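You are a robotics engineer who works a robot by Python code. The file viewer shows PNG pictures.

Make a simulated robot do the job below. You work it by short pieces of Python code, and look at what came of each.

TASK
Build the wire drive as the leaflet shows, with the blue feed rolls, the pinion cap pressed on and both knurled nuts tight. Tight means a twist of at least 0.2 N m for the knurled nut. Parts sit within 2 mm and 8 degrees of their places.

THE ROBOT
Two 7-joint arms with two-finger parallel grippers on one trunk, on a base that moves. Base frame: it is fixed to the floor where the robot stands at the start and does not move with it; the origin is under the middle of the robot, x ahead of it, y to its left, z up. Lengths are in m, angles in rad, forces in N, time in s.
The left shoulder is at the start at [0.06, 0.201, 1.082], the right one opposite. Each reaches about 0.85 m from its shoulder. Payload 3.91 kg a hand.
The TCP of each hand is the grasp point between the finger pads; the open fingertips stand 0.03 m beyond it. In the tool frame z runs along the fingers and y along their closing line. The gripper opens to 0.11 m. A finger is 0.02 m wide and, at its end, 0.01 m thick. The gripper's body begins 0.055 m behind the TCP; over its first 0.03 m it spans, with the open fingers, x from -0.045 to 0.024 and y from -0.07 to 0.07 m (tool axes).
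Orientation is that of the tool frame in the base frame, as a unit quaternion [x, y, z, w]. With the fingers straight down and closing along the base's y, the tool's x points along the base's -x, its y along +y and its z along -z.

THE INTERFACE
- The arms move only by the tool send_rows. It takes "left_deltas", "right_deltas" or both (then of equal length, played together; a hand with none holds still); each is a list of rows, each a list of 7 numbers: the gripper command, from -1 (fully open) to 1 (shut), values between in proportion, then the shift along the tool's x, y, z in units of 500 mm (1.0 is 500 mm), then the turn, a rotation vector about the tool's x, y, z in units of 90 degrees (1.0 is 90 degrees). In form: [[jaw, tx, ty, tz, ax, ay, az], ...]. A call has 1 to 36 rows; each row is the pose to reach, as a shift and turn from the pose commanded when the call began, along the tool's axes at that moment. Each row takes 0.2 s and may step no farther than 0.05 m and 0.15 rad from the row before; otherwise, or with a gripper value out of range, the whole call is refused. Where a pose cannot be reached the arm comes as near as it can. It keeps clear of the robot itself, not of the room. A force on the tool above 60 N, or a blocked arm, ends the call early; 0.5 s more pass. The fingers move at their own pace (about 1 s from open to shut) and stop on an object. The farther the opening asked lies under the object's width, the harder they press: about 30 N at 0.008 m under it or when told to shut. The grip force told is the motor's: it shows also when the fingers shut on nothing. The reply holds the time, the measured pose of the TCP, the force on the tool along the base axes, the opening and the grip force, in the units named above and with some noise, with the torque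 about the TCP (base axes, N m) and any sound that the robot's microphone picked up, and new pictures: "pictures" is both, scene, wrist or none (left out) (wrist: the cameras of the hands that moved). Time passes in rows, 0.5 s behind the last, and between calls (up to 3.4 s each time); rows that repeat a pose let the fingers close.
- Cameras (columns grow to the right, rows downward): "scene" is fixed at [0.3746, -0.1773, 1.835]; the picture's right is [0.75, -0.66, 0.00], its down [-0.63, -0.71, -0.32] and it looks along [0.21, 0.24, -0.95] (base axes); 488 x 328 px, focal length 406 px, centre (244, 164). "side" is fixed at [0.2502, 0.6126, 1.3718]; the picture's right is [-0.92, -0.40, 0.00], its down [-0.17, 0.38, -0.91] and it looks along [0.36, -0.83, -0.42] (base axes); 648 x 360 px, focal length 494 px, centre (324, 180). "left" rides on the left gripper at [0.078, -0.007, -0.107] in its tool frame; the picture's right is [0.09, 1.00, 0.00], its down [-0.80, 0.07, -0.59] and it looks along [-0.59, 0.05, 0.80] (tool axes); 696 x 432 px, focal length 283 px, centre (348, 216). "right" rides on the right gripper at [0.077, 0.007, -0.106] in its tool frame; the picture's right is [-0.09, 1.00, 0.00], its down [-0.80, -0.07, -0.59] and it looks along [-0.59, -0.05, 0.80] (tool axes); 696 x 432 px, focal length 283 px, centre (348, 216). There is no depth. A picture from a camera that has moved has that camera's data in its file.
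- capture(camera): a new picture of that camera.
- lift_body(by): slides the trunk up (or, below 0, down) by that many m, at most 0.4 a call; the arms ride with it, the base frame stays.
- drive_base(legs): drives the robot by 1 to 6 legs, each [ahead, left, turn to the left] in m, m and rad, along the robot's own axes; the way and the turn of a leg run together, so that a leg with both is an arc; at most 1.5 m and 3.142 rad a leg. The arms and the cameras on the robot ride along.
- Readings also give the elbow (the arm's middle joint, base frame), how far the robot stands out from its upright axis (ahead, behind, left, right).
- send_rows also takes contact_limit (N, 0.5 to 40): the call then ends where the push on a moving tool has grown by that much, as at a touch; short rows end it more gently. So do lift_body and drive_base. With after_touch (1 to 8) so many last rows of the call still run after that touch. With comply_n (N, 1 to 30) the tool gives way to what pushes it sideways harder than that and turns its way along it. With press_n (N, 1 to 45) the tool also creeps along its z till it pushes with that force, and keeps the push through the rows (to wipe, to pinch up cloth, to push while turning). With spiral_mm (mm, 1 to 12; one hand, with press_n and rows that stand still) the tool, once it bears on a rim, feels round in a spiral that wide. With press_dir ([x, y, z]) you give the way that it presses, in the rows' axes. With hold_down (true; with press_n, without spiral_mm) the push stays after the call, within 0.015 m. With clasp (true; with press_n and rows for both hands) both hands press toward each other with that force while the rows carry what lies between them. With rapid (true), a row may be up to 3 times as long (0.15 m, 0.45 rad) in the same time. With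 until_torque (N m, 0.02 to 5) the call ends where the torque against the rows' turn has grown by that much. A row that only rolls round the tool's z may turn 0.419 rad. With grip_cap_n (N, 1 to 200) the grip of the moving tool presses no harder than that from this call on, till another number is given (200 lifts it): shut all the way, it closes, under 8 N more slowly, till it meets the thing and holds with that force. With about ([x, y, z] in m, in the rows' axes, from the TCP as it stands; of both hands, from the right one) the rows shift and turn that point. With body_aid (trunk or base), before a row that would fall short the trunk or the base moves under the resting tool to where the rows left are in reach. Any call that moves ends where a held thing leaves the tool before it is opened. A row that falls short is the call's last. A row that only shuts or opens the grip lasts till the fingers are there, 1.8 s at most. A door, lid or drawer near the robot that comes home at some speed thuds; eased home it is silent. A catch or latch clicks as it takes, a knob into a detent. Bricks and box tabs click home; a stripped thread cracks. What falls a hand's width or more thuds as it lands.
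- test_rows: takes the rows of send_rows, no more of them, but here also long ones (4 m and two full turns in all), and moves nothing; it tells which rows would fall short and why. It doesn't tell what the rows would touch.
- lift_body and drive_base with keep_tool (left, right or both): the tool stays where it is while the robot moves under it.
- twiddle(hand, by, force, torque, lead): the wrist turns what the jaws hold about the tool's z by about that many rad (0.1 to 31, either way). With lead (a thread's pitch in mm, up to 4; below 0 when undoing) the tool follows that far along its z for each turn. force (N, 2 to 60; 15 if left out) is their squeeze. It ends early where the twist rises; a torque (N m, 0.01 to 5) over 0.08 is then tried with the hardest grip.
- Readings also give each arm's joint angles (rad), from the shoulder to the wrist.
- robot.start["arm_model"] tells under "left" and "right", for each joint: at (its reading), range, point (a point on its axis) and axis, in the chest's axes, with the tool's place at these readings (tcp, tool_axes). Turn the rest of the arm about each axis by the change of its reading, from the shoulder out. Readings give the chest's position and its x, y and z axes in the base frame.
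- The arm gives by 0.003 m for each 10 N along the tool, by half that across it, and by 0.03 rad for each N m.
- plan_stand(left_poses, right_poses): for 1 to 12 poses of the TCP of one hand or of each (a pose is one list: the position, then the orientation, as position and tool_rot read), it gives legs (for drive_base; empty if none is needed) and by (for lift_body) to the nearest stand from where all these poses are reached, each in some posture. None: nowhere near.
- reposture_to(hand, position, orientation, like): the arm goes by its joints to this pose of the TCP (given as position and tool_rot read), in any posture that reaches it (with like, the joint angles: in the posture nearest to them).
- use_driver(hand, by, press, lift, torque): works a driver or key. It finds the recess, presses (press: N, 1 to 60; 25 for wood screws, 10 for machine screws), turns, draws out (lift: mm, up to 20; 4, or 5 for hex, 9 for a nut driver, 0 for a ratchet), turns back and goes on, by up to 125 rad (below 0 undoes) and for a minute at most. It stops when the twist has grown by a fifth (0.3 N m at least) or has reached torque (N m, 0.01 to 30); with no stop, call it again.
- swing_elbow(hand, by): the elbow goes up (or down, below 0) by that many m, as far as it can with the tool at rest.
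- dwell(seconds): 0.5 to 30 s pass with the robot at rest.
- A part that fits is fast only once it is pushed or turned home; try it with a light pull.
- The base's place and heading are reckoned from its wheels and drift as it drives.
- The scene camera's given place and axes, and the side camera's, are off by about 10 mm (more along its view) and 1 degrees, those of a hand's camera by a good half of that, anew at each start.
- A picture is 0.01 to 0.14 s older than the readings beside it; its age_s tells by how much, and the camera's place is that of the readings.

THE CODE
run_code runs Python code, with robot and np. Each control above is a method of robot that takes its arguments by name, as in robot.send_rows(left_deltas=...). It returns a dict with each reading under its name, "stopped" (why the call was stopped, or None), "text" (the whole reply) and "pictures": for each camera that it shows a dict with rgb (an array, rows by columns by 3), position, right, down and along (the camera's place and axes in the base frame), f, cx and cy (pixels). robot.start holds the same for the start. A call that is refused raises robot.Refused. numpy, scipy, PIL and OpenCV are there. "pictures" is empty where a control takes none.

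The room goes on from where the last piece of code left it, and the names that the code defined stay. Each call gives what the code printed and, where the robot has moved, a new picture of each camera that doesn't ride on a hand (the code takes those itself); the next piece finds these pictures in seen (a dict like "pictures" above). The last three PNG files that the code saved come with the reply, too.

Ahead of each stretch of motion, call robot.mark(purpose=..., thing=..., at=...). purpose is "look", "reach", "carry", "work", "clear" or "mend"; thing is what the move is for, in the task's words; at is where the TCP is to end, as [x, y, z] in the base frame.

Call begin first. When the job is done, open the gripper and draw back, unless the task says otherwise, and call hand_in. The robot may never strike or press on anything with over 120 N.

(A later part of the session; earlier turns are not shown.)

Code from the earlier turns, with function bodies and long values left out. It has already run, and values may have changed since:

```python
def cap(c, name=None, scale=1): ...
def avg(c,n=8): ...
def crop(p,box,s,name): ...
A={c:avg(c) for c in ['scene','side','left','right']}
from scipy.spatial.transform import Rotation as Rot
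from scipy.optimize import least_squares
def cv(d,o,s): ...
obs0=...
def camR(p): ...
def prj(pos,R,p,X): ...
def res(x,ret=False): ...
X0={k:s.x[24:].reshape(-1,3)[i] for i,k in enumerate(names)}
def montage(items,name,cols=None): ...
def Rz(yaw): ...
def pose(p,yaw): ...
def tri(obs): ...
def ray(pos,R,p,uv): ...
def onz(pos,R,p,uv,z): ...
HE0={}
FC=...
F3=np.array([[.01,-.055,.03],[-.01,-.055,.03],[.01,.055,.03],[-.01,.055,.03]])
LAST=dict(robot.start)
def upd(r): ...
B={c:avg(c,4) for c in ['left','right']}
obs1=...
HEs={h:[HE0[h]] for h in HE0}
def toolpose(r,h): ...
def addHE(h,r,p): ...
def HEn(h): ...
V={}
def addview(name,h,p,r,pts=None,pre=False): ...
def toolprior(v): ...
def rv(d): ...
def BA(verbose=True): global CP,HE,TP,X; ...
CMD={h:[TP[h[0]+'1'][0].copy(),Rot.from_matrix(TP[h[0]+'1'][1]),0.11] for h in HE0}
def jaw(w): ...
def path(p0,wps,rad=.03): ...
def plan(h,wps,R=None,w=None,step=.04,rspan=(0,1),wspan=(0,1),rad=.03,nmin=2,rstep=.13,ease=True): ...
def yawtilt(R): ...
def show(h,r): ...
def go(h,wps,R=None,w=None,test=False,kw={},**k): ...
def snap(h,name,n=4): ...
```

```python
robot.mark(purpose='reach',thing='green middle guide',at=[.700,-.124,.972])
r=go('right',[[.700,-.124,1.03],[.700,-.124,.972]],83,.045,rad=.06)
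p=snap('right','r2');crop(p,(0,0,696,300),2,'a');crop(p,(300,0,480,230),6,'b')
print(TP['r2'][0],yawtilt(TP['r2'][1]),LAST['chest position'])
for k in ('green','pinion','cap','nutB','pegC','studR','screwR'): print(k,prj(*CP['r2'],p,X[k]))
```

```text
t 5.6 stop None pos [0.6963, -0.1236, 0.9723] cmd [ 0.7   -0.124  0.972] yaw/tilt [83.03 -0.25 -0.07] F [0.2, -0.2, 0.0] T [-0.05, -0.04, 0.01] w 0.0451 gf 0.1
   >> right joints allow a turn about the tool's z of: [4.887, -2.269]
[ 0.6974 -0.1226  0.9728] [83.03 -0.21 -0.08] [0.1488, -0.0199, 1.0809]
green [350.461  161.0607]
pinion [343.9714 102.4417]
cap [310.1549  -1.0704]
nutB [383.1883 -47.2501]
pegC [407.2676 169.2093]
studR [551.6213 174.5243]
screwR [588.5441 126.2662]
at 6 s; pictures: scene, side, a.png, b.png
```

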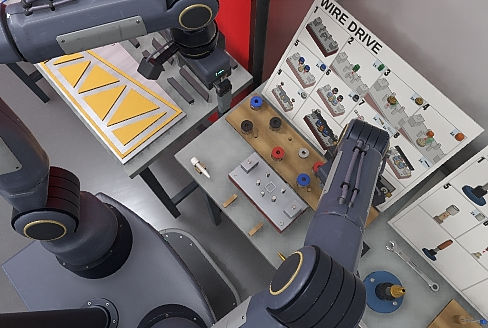

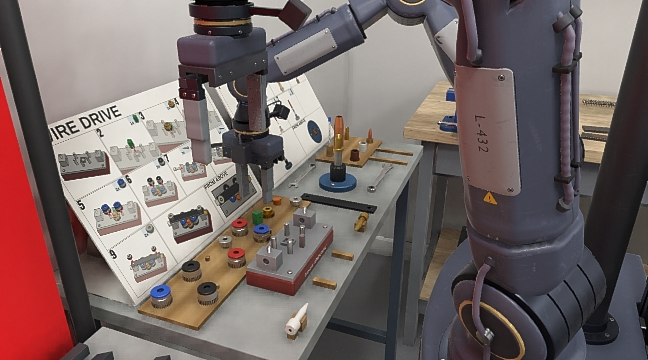

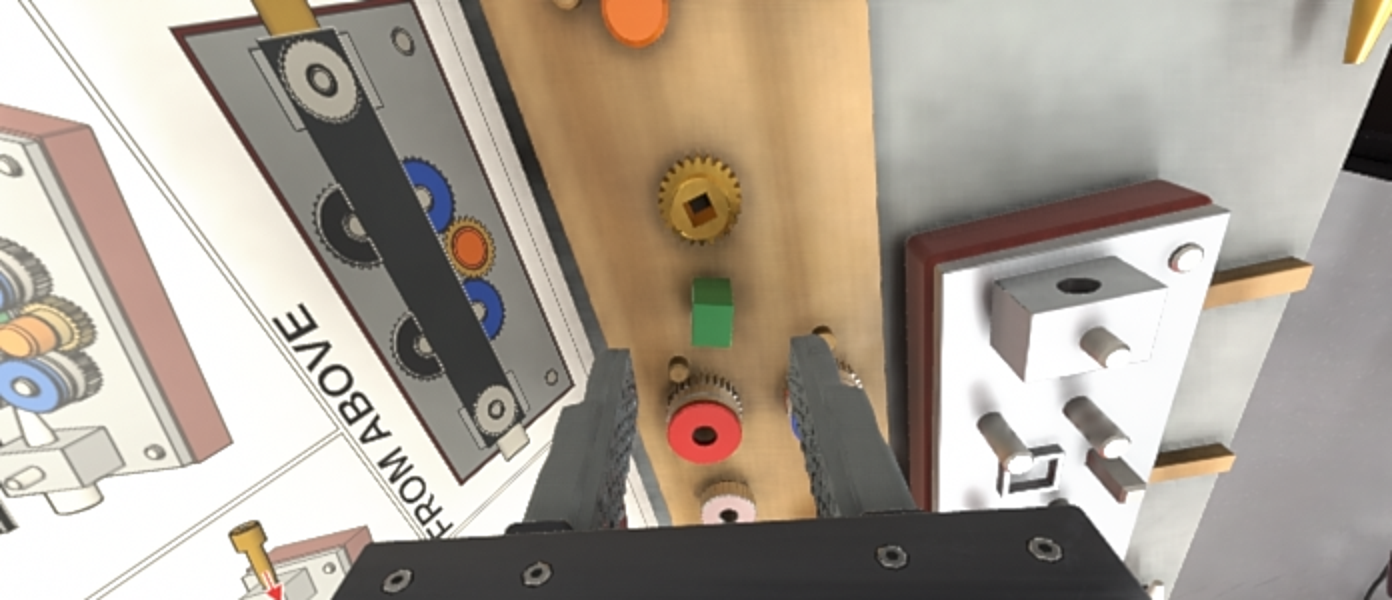

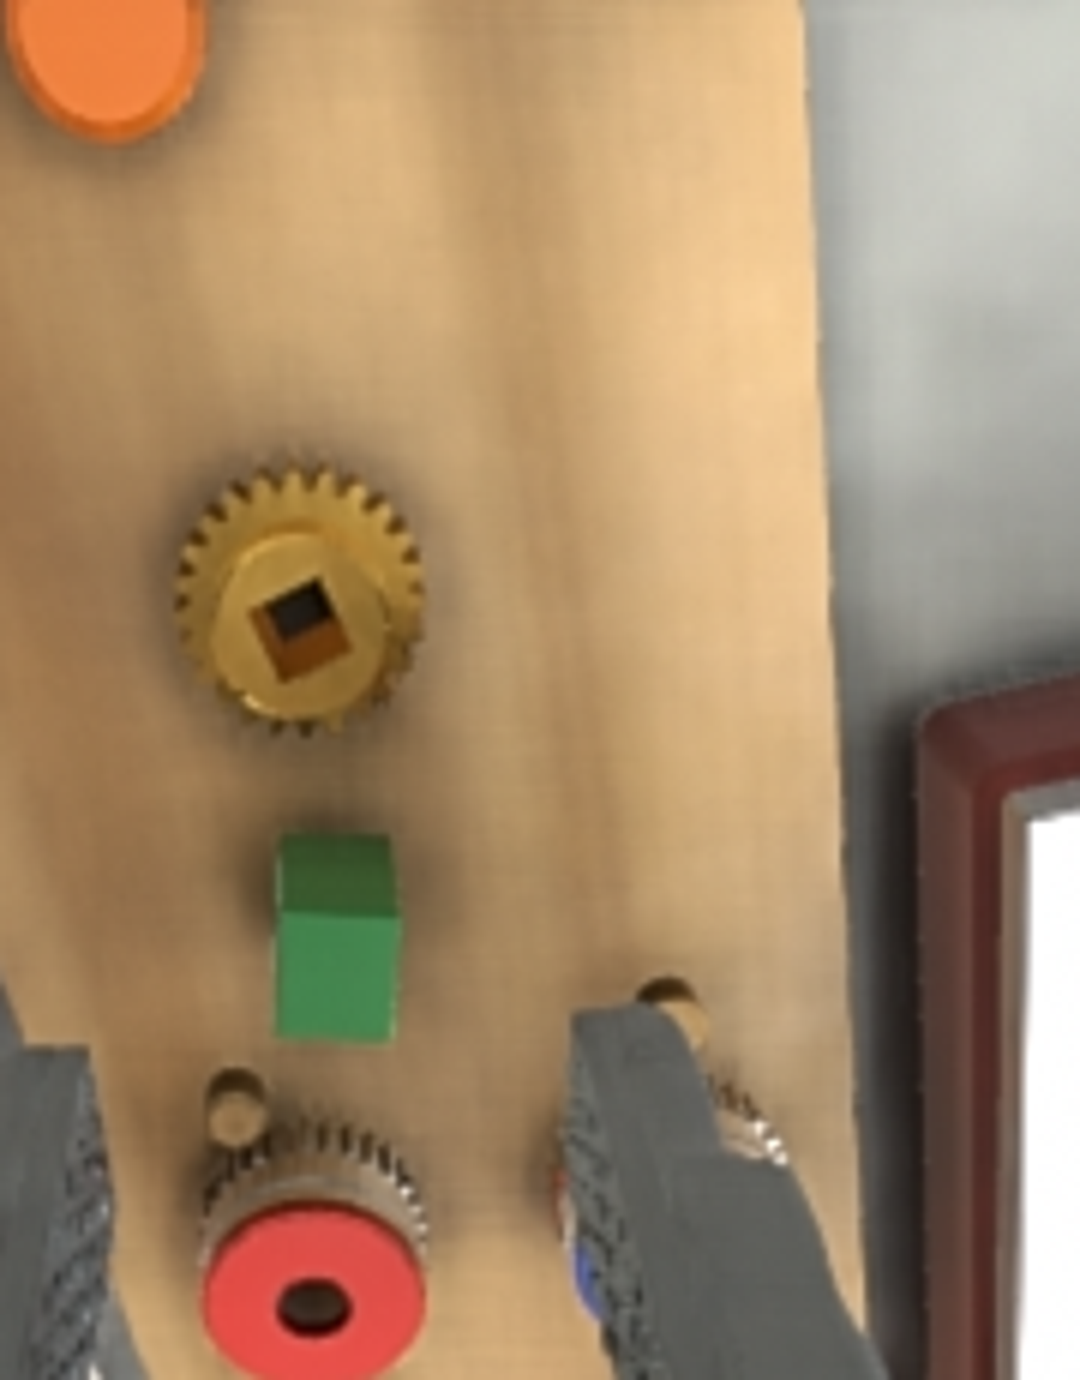

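```python
crop(p,(460,85,640,265),7,'a')
montage([(p,(320,70,380,130),12),(p,(335,130,395,190),12)],'b')
montage([(p,(285,165,345,265),10),(p,(345,160,425,265),10)],'c')
```

```text
at 6 s; pictures: a.png, b.png, c.png
```

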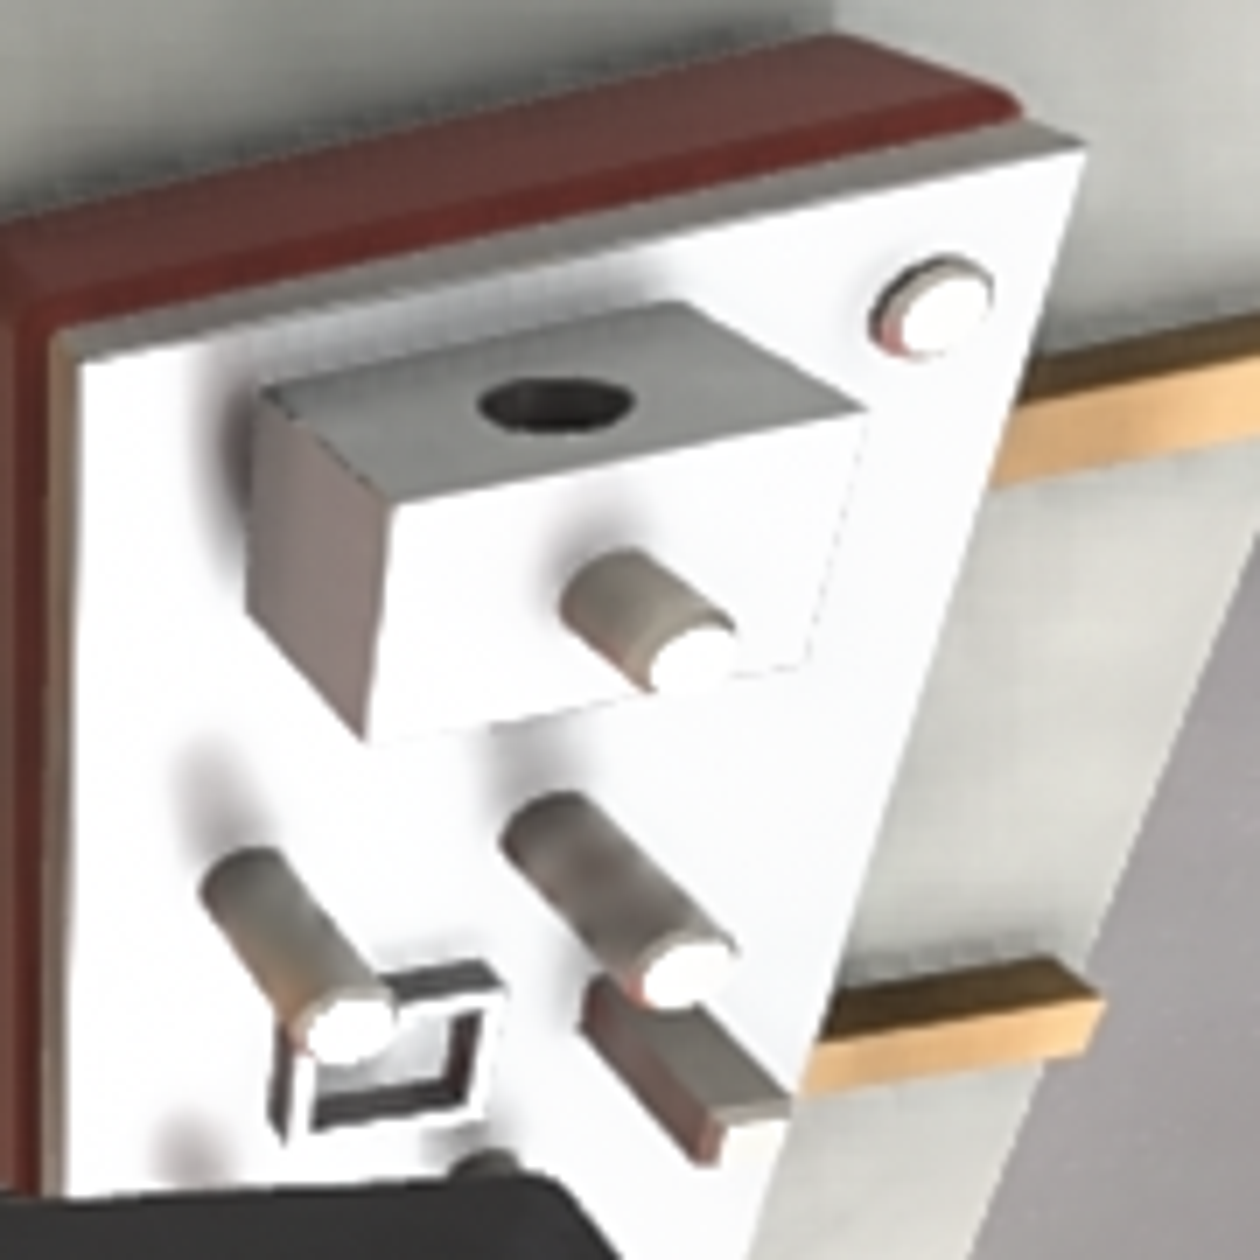

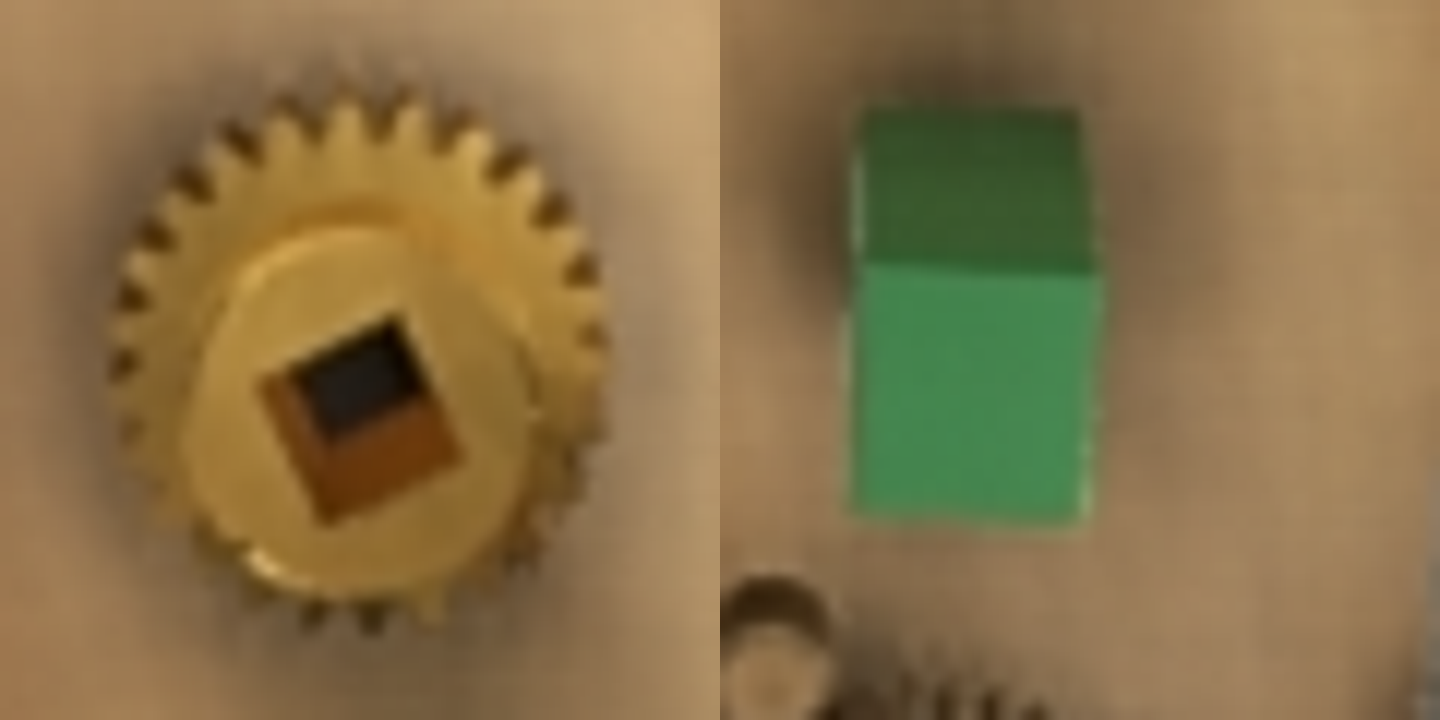

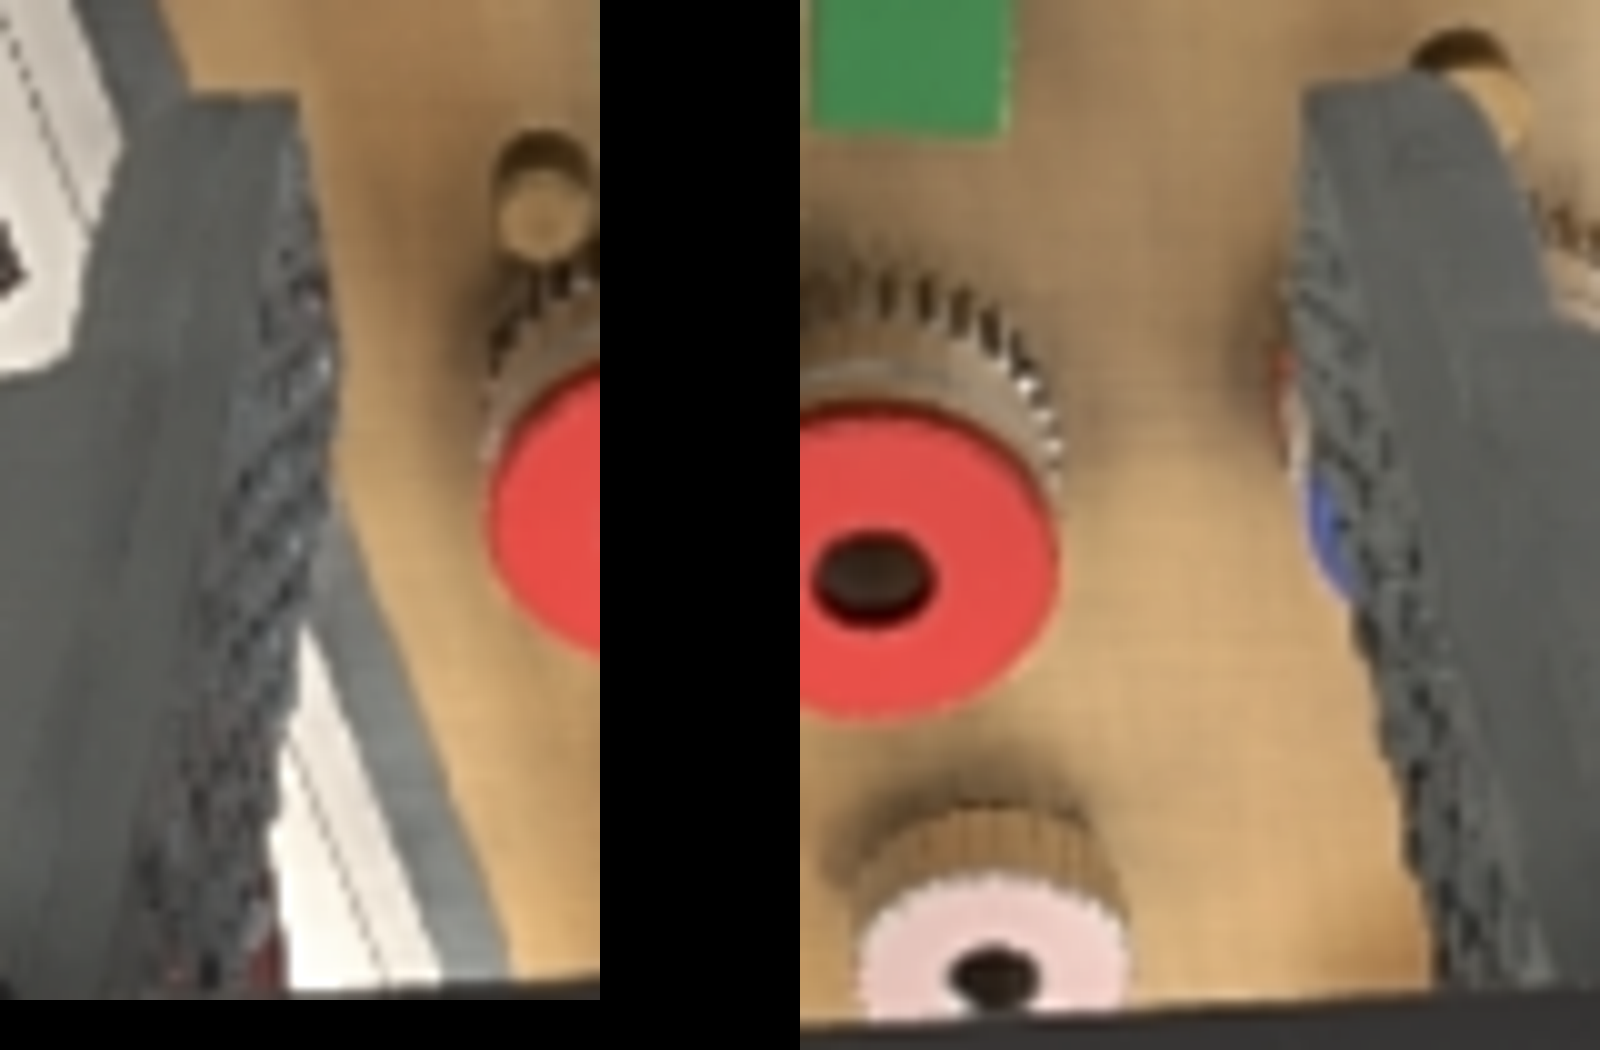

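```python
V['r2']['pts']={**cv(dict(plNR=(1086,150),plFR=(78,362),screwR=(942,315),studR=(693,664),pinFR=(348,1030),pinNR=(688,975),shaft=(752,1140),pocket=(393,1065)),(460,85),7),
 **cv(dict(pinion=(362,420)),(320,70),12),**cv(dict(green=(254,397)),(335,130),12),**cv(dict(redB=(75,579),nutA=(195,978)),(345,160),10),**cv(dict(cap=(107,33)),(300,0),6),'btip':(676.5,31)}
FO={h:[(sx,sy,.11,uv,sg) for (sx,sy),uv,sg in zip([(1,-1),(-1,-1),(1,1),(-1,1)],FC[h],[(.4,.4),(.4,1.),(.4,.4),(.4,1.)])] for h in FC}
FO['right']+=[(1,-1,.045,(315.0,174.4),(.4,.4)),(-1,-1,.045,(318.8,202),(.4,2)),(1,1,.045,(395.3,169.0),(.4,.4)),(-1,1,.045,(393.8,196),(.4,2))]
def BA(verbose=True,sf=1e-5,sk=1e-5):
    global HE,X,CP,TP,EX
    vn=[k for k in V if V[k]['pts']]
    cnt={}
    for k in vn:
        for n in V[k]['pts']: cnt[n]=cnt.get(n,0)+1
    nm=sorted(n for n in cnt if cnt[n]>1); ix={n:i for i,n in enumerate(nm)}
    pri={k:toolprior(V[k]) for k in vn if V[k]['h'] in HE0}; hn={h:HEn(h) for h in HE0}
    ob={k:([ix[n] for n in V[k]['pts'] if n in ix],np.array([V[k]['pts'][n] for n in V[k]['pts'] if n in ix])) for k in vn}
    o=21+6*len(vn)
    def f(x,ret=False):
        r=[];he={};cp={};tp={};Xs=x[o:].reshape(-1,3);ex=x[15:21];rs={}
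        r.append(ex/[.001,.0005,sf,sf,sk,sk])
        def pj(pos,R,p,P_,h):
            q=(P_-pos)@R;q=q[:,:2]/q[:,2:]
            if h in HE0:
                j=h=='right';q=q*(1+ex[2+j]+ex[4+j]*(q**2).sum(1,keepdims=True))
            return q*p['f']+[p['cx'],p['cy']]
        for i,h in enumerate(('left','right')):
            d=x[6*i:6*i+6];he[h]=(hn[h][0]+d[:3],rv(d[3:])@hn[h][1]);r+=[d[:3]/.006,d[3:]/.008]
            P_=np.array([[a[0]*(.01+ex[0]),a[1]*a[2]/2,.03+ex[1]] for a in FO[h]])
            rs[h]=pj(*he[h],A[h],P_,h)-[a[3] for a in FO[h]];r.append((rs[h]/[a[4] for a in FO[h]]).ravel())
        od=x[12:15];r.append(od/[.003,.003,.005])
        for i,k in enumerate(vn):
            v=V[k];d=x[21+6*i:27+6*i]
            if k in pri:
                pt,Rt=pri[k];pt=pt+d[:3];Rt=rv(d[3:])@Rt;r+=[d[:3]/.0005,d[3:]/.0012]
                if v['pre']: Ro=rv([0,0,od[2]]);pt=Ro@pt+[od[0],od[1],0];Rt=Ro@Rt
                tp[k]=(pt,Rt);cp[k]=(pt+Rt@he[v['h']][0],Rt@he[v['h']][1])
            else:
                cp[k]=(v['p']['position']+d[:3],rv(d[3:])@camR(v['p']));r+=[d[:3]/.01,d[3:]/.015]
            rs[k]=pj(*cp[k],v['p'],Xs[ob[k][0]],v['h'])-ob[k][1];r.append(rs[k].ravel()/.3)
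        return (he,cp,tp,Xs,rs) if ret else np.concatenate(r)
    x0=np.r_[np.zeros(o),np.concatenate([X.get(n,[.6,0,.9]) for n in nm])]
    s=least_squares(f,x0,loss='soft_l1',f_scale=2,x_scale=.001)
    HE,cp,tp,Xs,rs=f(s.x,True);X={n:Xs[ix[n]] for n in nm};CP.update(cp);TP.update(tp);EX=s.x[15:21]
    cov=np.linalg.inv(s.jac.T@s.jac);sd=np.sqrt(np.diag(cov))
    if verbose:
        print('he',s.x[:12].reshape(2,6),'\nsd',sd[:12].reshape(2,6),'od',s.x[12:15],'ex',EX,sd[15:21],'rms',np.sqrt(np.mean(s.fun**2)))
        for i,k in enumerate(vn): j=np.abs(rs[k]).max(1).argmax();print(k,s.x[21+6*i:27+6*i],nm[ob[k][0][j]],rs[k][j].round(2))
        for h in HE: print(h,rs[h].ravel().round(1))
BA(sf=.01,sk=.02)
BA()
for k in X: print(k,X[k])
def bp(k,o,s,cs,z): return np.array([onz(*CP[k],V[k]['p'],(o[0]+u/s,o[1]+v/s),z) for u,v in cs])
def quad(Q):
    e=np.roll(Q,-1,0)-Q;print('centre',Q.mean(0),'len',np.linalg.norm(e,axis=1),'ang',np.degrees(np.arctan2(e[:,1],e[:,0])).round(1))
quad(bp('r2',(335,130),12,[(135,263),(383,272),(368,527),(129,517)],X['green'][2]))
quad(bp('r2',(320,70),12,[(255,378),(400,314),(468,459),(326,527)],X['pinion'][2]))
print(TP['r2'][0],yawtilt(TP['r2'][1]))
```

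```text
he [[-0.0005 -0.0005  0.0003  0.0057 -0.0005 -0.0007]
 [ 0.0091 -0.0041 -0.0093  0.0063  0.0022 -0.0087]] 
sd [[0.0007 0.0006 0.0009 0.0033 0.0025 0.0023]
 [0.0006 0.0004 0.0008 0.0021 0.0023 0.0019]] od [ 0.0001  0.0003 -0.0012] ex [-0.0007  0.      0.0069  0.0041  0.0032  0.0041] [0.0002 0.0005 0.0051 0.0039 0.0028 0.0027] rms 0.8045847864312023
scene [ 0.0091  0.0052 -0.0155 -0.0149  0.0022  0.0166] screwL [-0.7  -0.58]
side [-0.0065  0.0043  0.0022 -0.0062  0.0059 -0.0053] cap [-0.14  0.64]
l0 [ 0.0002  0.      0.0005 -0.0011 -0.0001  0.0001] shaft [-0.66  1.21]
l1 [-0.0005 -0.0003 -0.0004  0.0009  0.0002 -0.0001] studR [ 0.52 -0.38]
r0 [-0.0002  0.      0.0003 -0.0001  0.0008  0.0002] trayNR [-0.38  0.8 ]
r1 [ 0.      0.0017 -0.0004  0.0008 -0.0004  0.0006] studR [ 0.58 -0.23]
r2 [ 0.0004 -0.0007  0.      0.0002 -0.0006 -0.0007] studR [-0.06 -0.35]
left [ 0.   0.   0.1  0.5  0.1  0.1 -0.1 -0.7]
right [-0.4  0.2 -0.2  0.4  0.4  0.1 -0.5  0.2  0.5 -0.   1.2 -0.6 -1.  -0.1 -0.   0.7]
he [[-0.0012 -0.001   0.0013  0.0032 -0.0006 -0.0026]
 [ 0.0087 -0.0039 -0.0087  0.0074  0.0019 -0.0079]] 
sd [[0.0004 0.0004 0.0006 0.0019 0.0024 0.0017]
 [0.0004 0.0004 0.0006 0.0017 0.0021 0.0017]] od [-0.0001  0.     -0.0006] ex [-0.0007  0.      0.      0.      0.      0.    ] [0.0002 0.0005 0.     0.     0.     0.    ] rms 0.8113538306618666
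scene [ 0.0097  0.0038 -0.0122 -0.0139  0.0038  0.0174] pinFL [ 0.07 -0.69]
side [-0.0075  0.007   0.0035 -0.0071  0.0069 -0.0053] cap [-0.11  0.6 ]
l0 [ 0.0003 -0.      0.0004 -0.0011  0.      0.0001] shaft [-0.66  1.24]
l1 [-0.0005 -0.0002 -0.0003  0.0009 -0.0001  0.    ] studR [ 0.54 -0.35]
r0 [-0.0003  0.      0.0002 -0.      0.001   0.0003] trayNR [-0.37  0.78]
r1 [ 0.0001  0.0017 -0.0004  0.0007 -0.0005  0.0007] studR [ 0.56 -0.23]
r2 [ 0.0004 -0.0009  0.0001  0.0003 -0.0006 -0.0009] studR [-0.04 -0.38]
left [ 0.  -0.1  0.1  0.4  0.1  0.1 -0.2 -0.7]
right [-0.4  0.2 -0.1  0.3  0.3  0.1 -0.5  0.1  0.5 -0.   1.2 -0.6 -1.1 -0.1 -0.   0.7]
barF [ 0.6585 -0.2744  0.8849]
barN [ 0.5151 -0.278   0.8859]
blackA [0.6469 0.1165 0.9093]
blackB [0.7058 0.0774 0.9093]
blueA [0.7071 0.1507 0.9096]
blueB [ 0.6596 -0.0733  0.9099]
btip [ 0.5049 -0.1592  0.8956]
cap [ 0.7007 -0.2117  0.8989]
green [ 0.6969 -0.1227  0.9113]
nutA [ 0.7076 -0.024   0.9023]
nutB [ 0.6611 -0.222   0.9032]
pegA [0.6509 0.0867 0.8932]
pegB [0.7101 0.0265 0.8924]
pegC [ 0.6575 -0.0989  0.8936]
pinFL [ 0.5999 -0.0125  0.9387]
pinFR [ 0.6019 -0.0644  0.9383]
pinNL [ 0.5698 -0.0137  0.9398]
pinNR [ 0.5715 -0.0655  0.9388]
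pinion [ 0.6938 -0.1587  0.903 ]
plFR [ 0.6223 -0.1275  0.9141]
plNL [0.5334 0.0482 0.9131]
plNR [ 0.5396 -0.1293  0.9136]
pocket [ 0.5858 -0.0395  0.919 ]
redA [0.6586 0.0152 0.9096]
redB [ 0.7086 -0.0759  0.9091]
screwL [0.5445 0.0372 0.9156]
screwR [ 0.5495 -0.1179  0.9164]
shaft [ 0.5592 -0.04    0.9375]
studL [0.5837 0.0326 0.9496]
studR [ 0.5878 -0.1104  0.9516]
tab [0.468  0.1809 0.8775]
trayFL [0.7319 0.1768 0.884 ]
trayNL [0.6245 0.1745 0.8849]
trayNR [ 0.6386 -0.2495  0.8866]
wtip [0.4965 0.0752 0.8962]
centre [ 0.6969 -0.1227  0.9113] len [0.0137 0.0158 0.0139 0.0157] ang [ 166.3   77.5  -14.2 -103.1]
centre [ 0.6937 -0.1588  0.903 ] len [0.0082 0.0081 0.0083 0.0085] ang [-168.8  105.2   13.6  -75.8]
[ 0.6977 -0.1235  0.9729] [82.97 -0.17 -0.07]
at 6 s; pictures: none, as the robot has not moved
```

```python
def sync(h,k): CMD[h]=[TP[k][0].copy(),Rot.from_matrix(TP[k][1]),CMD[h][2]]
def go(h,wps,R=None,w=None,test=False,kw={},then=None,hold=0,first=None,**k):
    pre=[]
    if first is not None:
        pre=[[jaw(first),0,0,0,0,0,0]]
        if not test: CMD[h]=[CMD[h][0],CMD[h][1],first]
    rows,new=plan(h,wps,R,w,**k);rows=pre+rows
    rows+=[list(rows[-1]) for _ in range(hold)]
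    if then is not None: rows.append([jaw(then)]+rows[-1][1:]);new[2]=then
    if test: print(len(rows),robot.test_rows(**{h+'_deltas':rows})['text']);return
    r=upd(robot.send_rows(**{h+'_deltas':rows},**kw))
    CMD[h]=new
    if r['stopped']: CMD[h]=[np.array(r[h+'_position']),new[1],new[2]]
    show(h,r);return r
sync('right','r2')
tg=[0.6969,-0.1227,.9293]
robot.mark(purpose='reach',thing='green middle guide',at=tg)
r=go('right',[tg],76.6,.028,step=.018,rspan=(0,.7),hold=1,then=0.0,kw=dict(grip_cap_n=25))
p=snap('right','r3');crop(p,(0,0,696,300),2,'a');crop(p,(300,130,420,250),8,'b')
print(TP['r3'][0],yawtilt(TP['r3'][1]),LAST['chest position'])
```

```text
t 8.0 stop None pos [0.6973, -0.1228, 0.9301] cmd [ 0.6969 -0.1227  0.9293] yaw/tilt [76.6   0.18  0.14] F [0.6, 0.4, 1.1] T [0.01, 0.02, 0.0] w 0.0131 gf 23.3
   >> left_mean force: [-0.19, -0.17, 0.08]
   >> right_mean force: [0.1, -0.04, 0.07]
   >> right joints allow a turn about the tool's z of: [4.712, -2.443]
[ 0.6967 -0.1225  0.9299] [76.59  0.27  0.1 ] [0.1489, -0.0199, 1.0808]
at 8 s; pictures: scene, side, a.png, b.png
```

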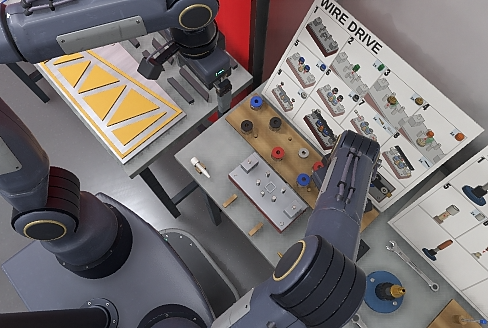

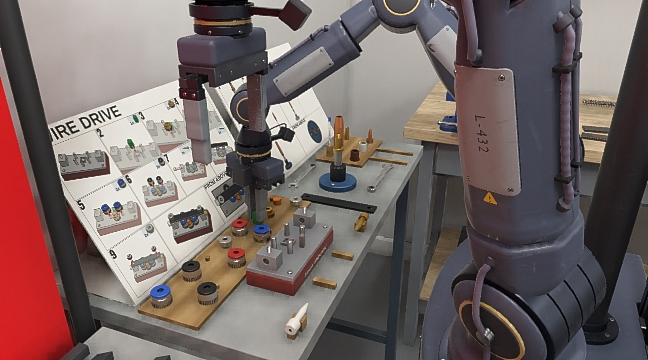

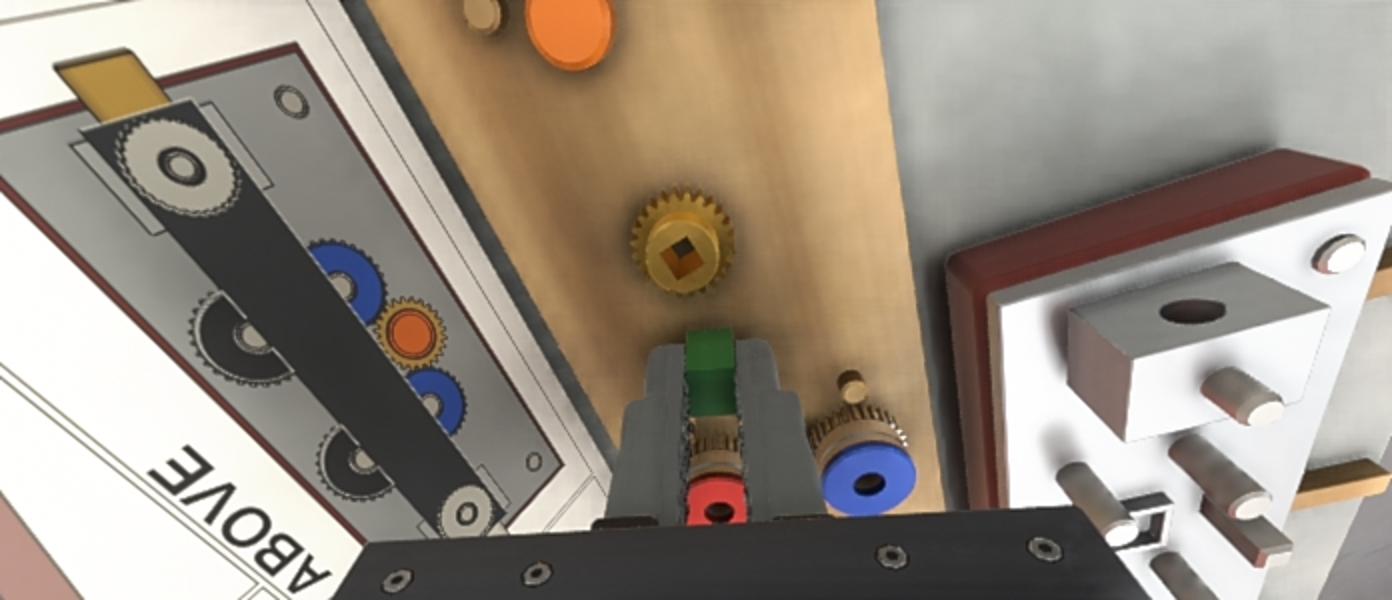

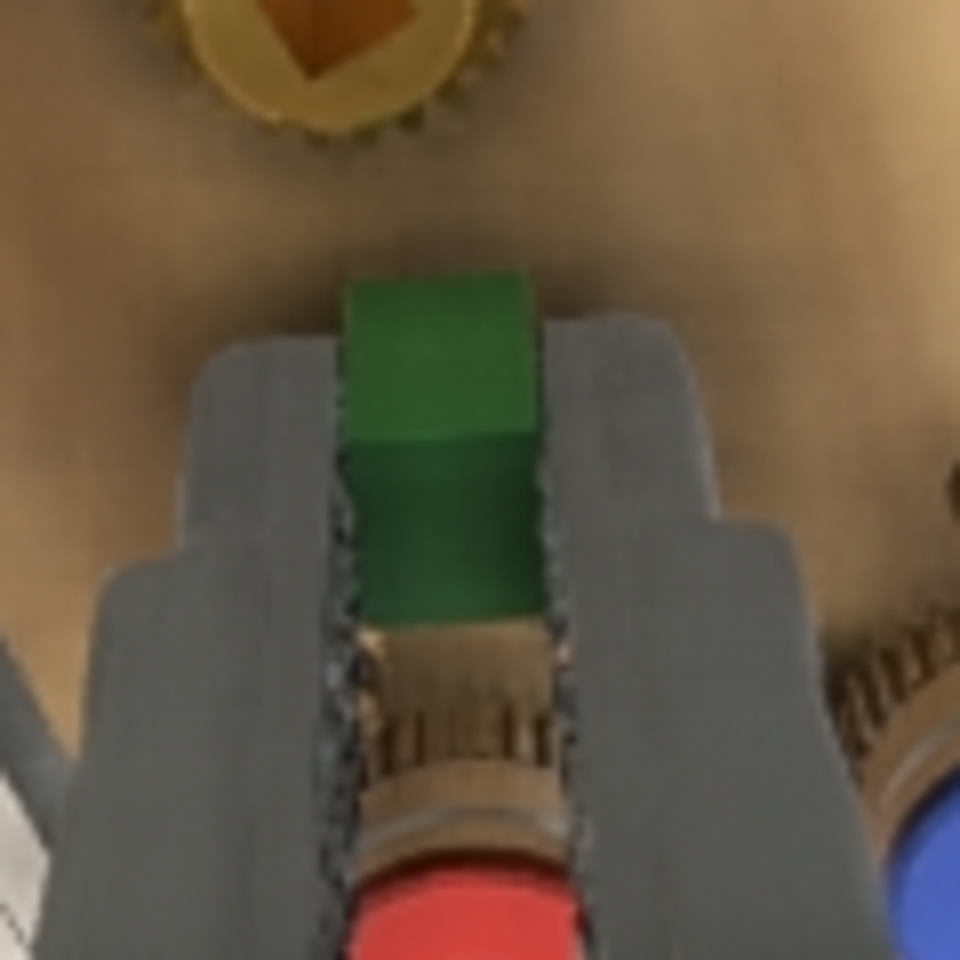

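```python
tg=[.5858,-.0395,.973]
robot.mark(purpose='carry',thing='green middle guide',at=tg)
c=CMD['right'][0]
r=go('right',[[c[0],c[1],1.015],[tg[0],tg[1],1.015],tg],1.9,step=.03,rspan=(.12,.85),hold=1)
p=snap('right','r4');crop(p,(0,0,696,300),2,'a');crop(p,(280,100,430,230),9,'b')
print(TP['r4'][0],yawtilt(TP['r4'][1]),LAST['chest position'])
crop(V['r3']['p'],(310,80,696,290),4,'c')
```

```text
t 11.9 stop None pos [0.5864, -0.039, 0.9719] cmd [ 0.5858 -0.0395  0.973 ] yaw/tilt [1.72 0.23 0.12] F [-0.3, -0.1, -0.3] T [0.01, 0.0, 0.0] w 0.0131 gf 22.9
   >> right joints allow a turn about the tool's z of: [3.316, -4.189]
[ 0.5862 -0.0392  0.972 ] [1.74 0.2  0.14] [0.148, -0.0191, 1.0826]
at 12 s; pictures: scene, side, a.png, b.png, c.png
```

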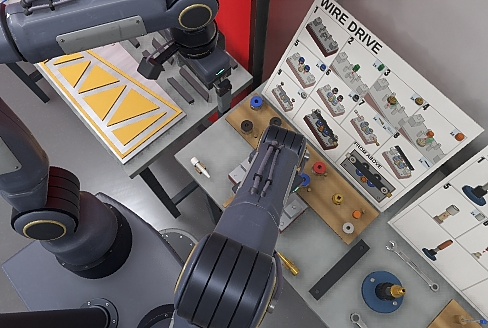

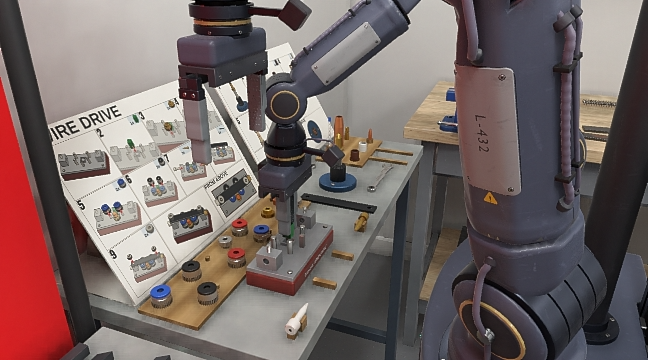

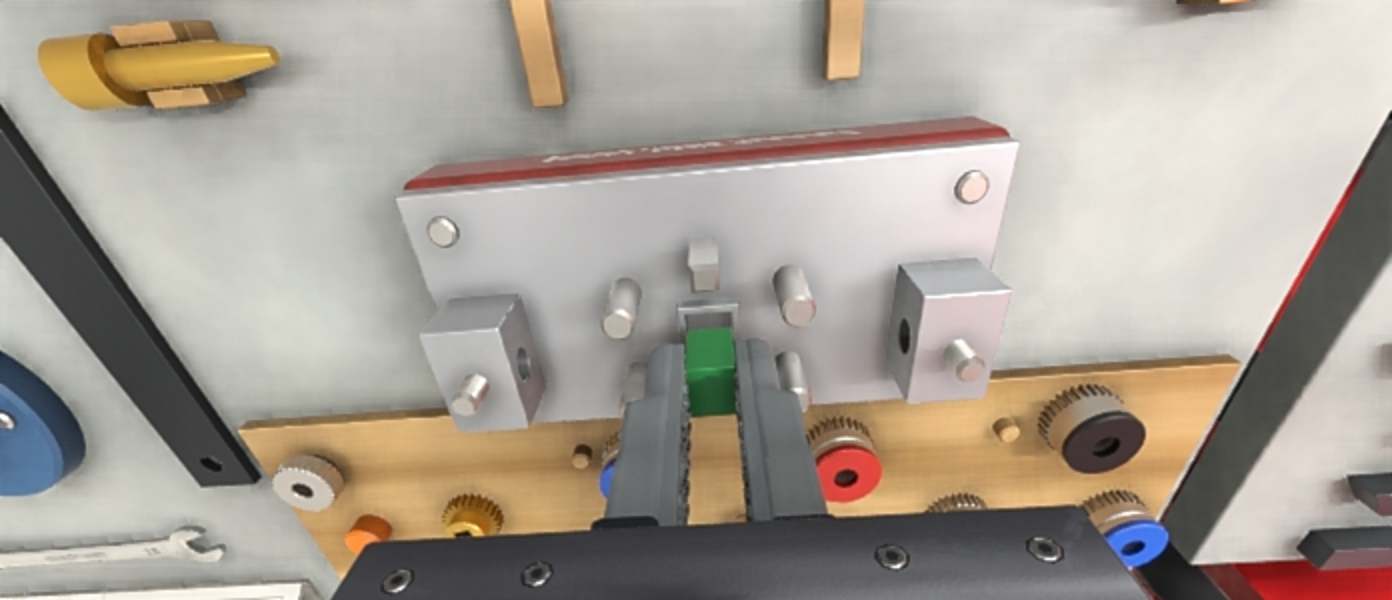

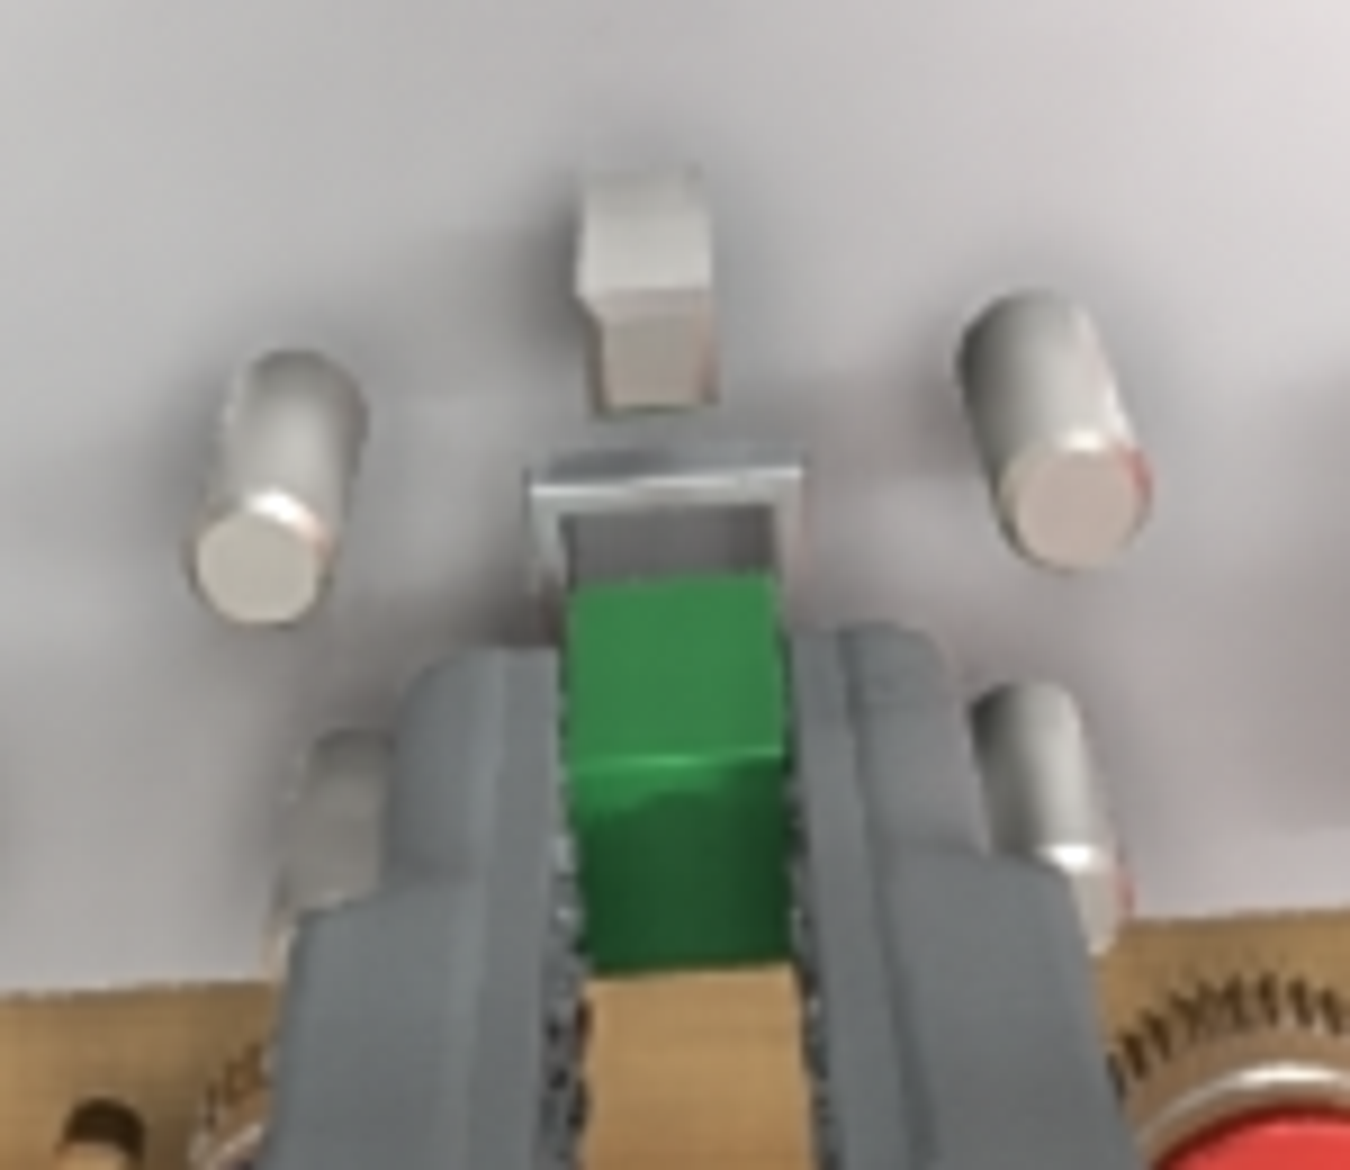

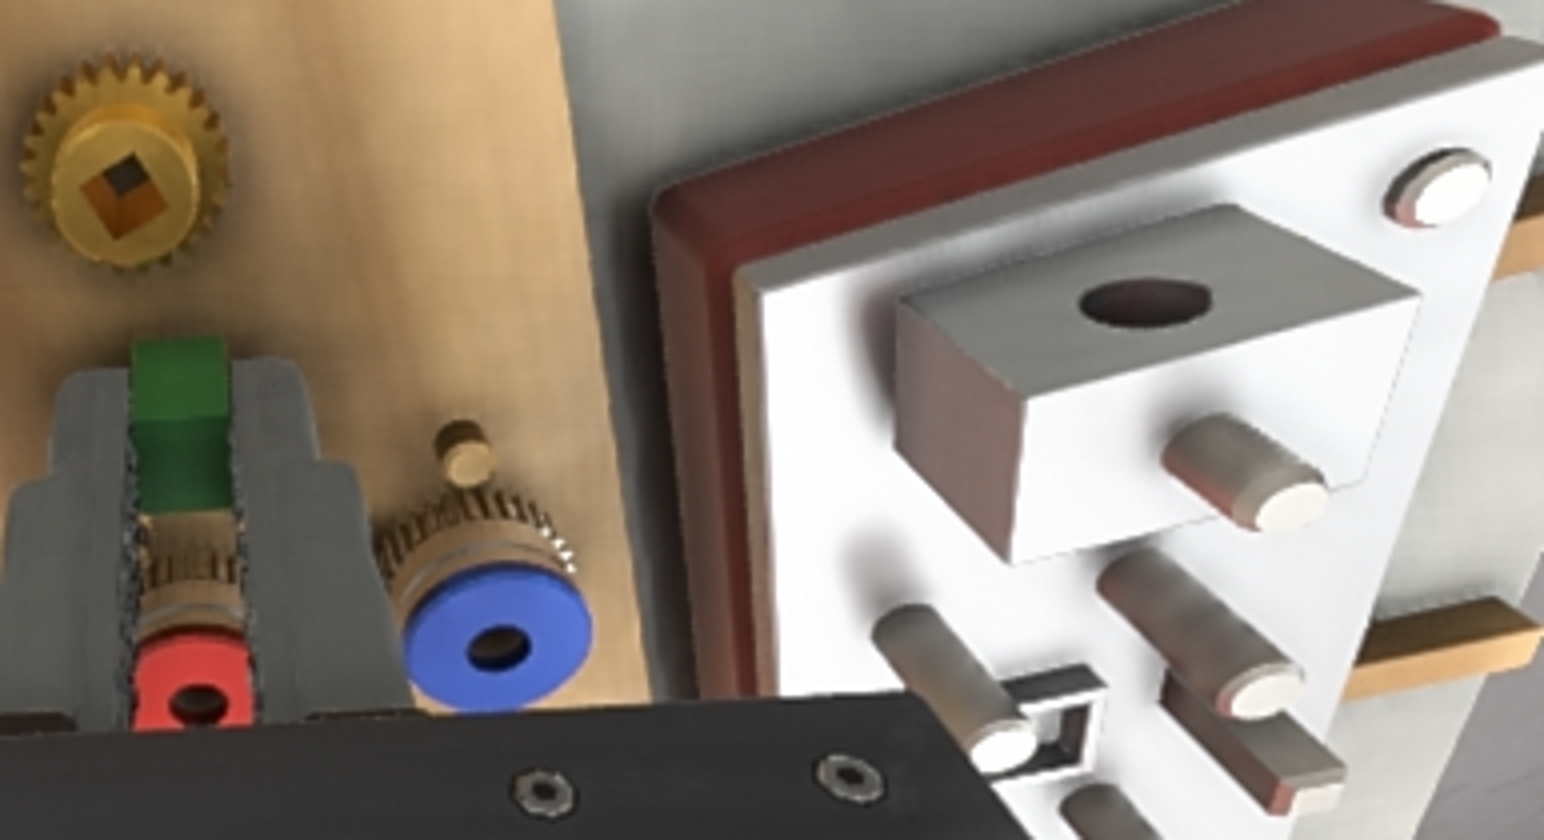

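```python
crop(p,(100,85,340,275),6,'a');crop(p,(385,60,625,290),6,'b')
```

```text
at 12 s; pictures: a.png, b.png
```

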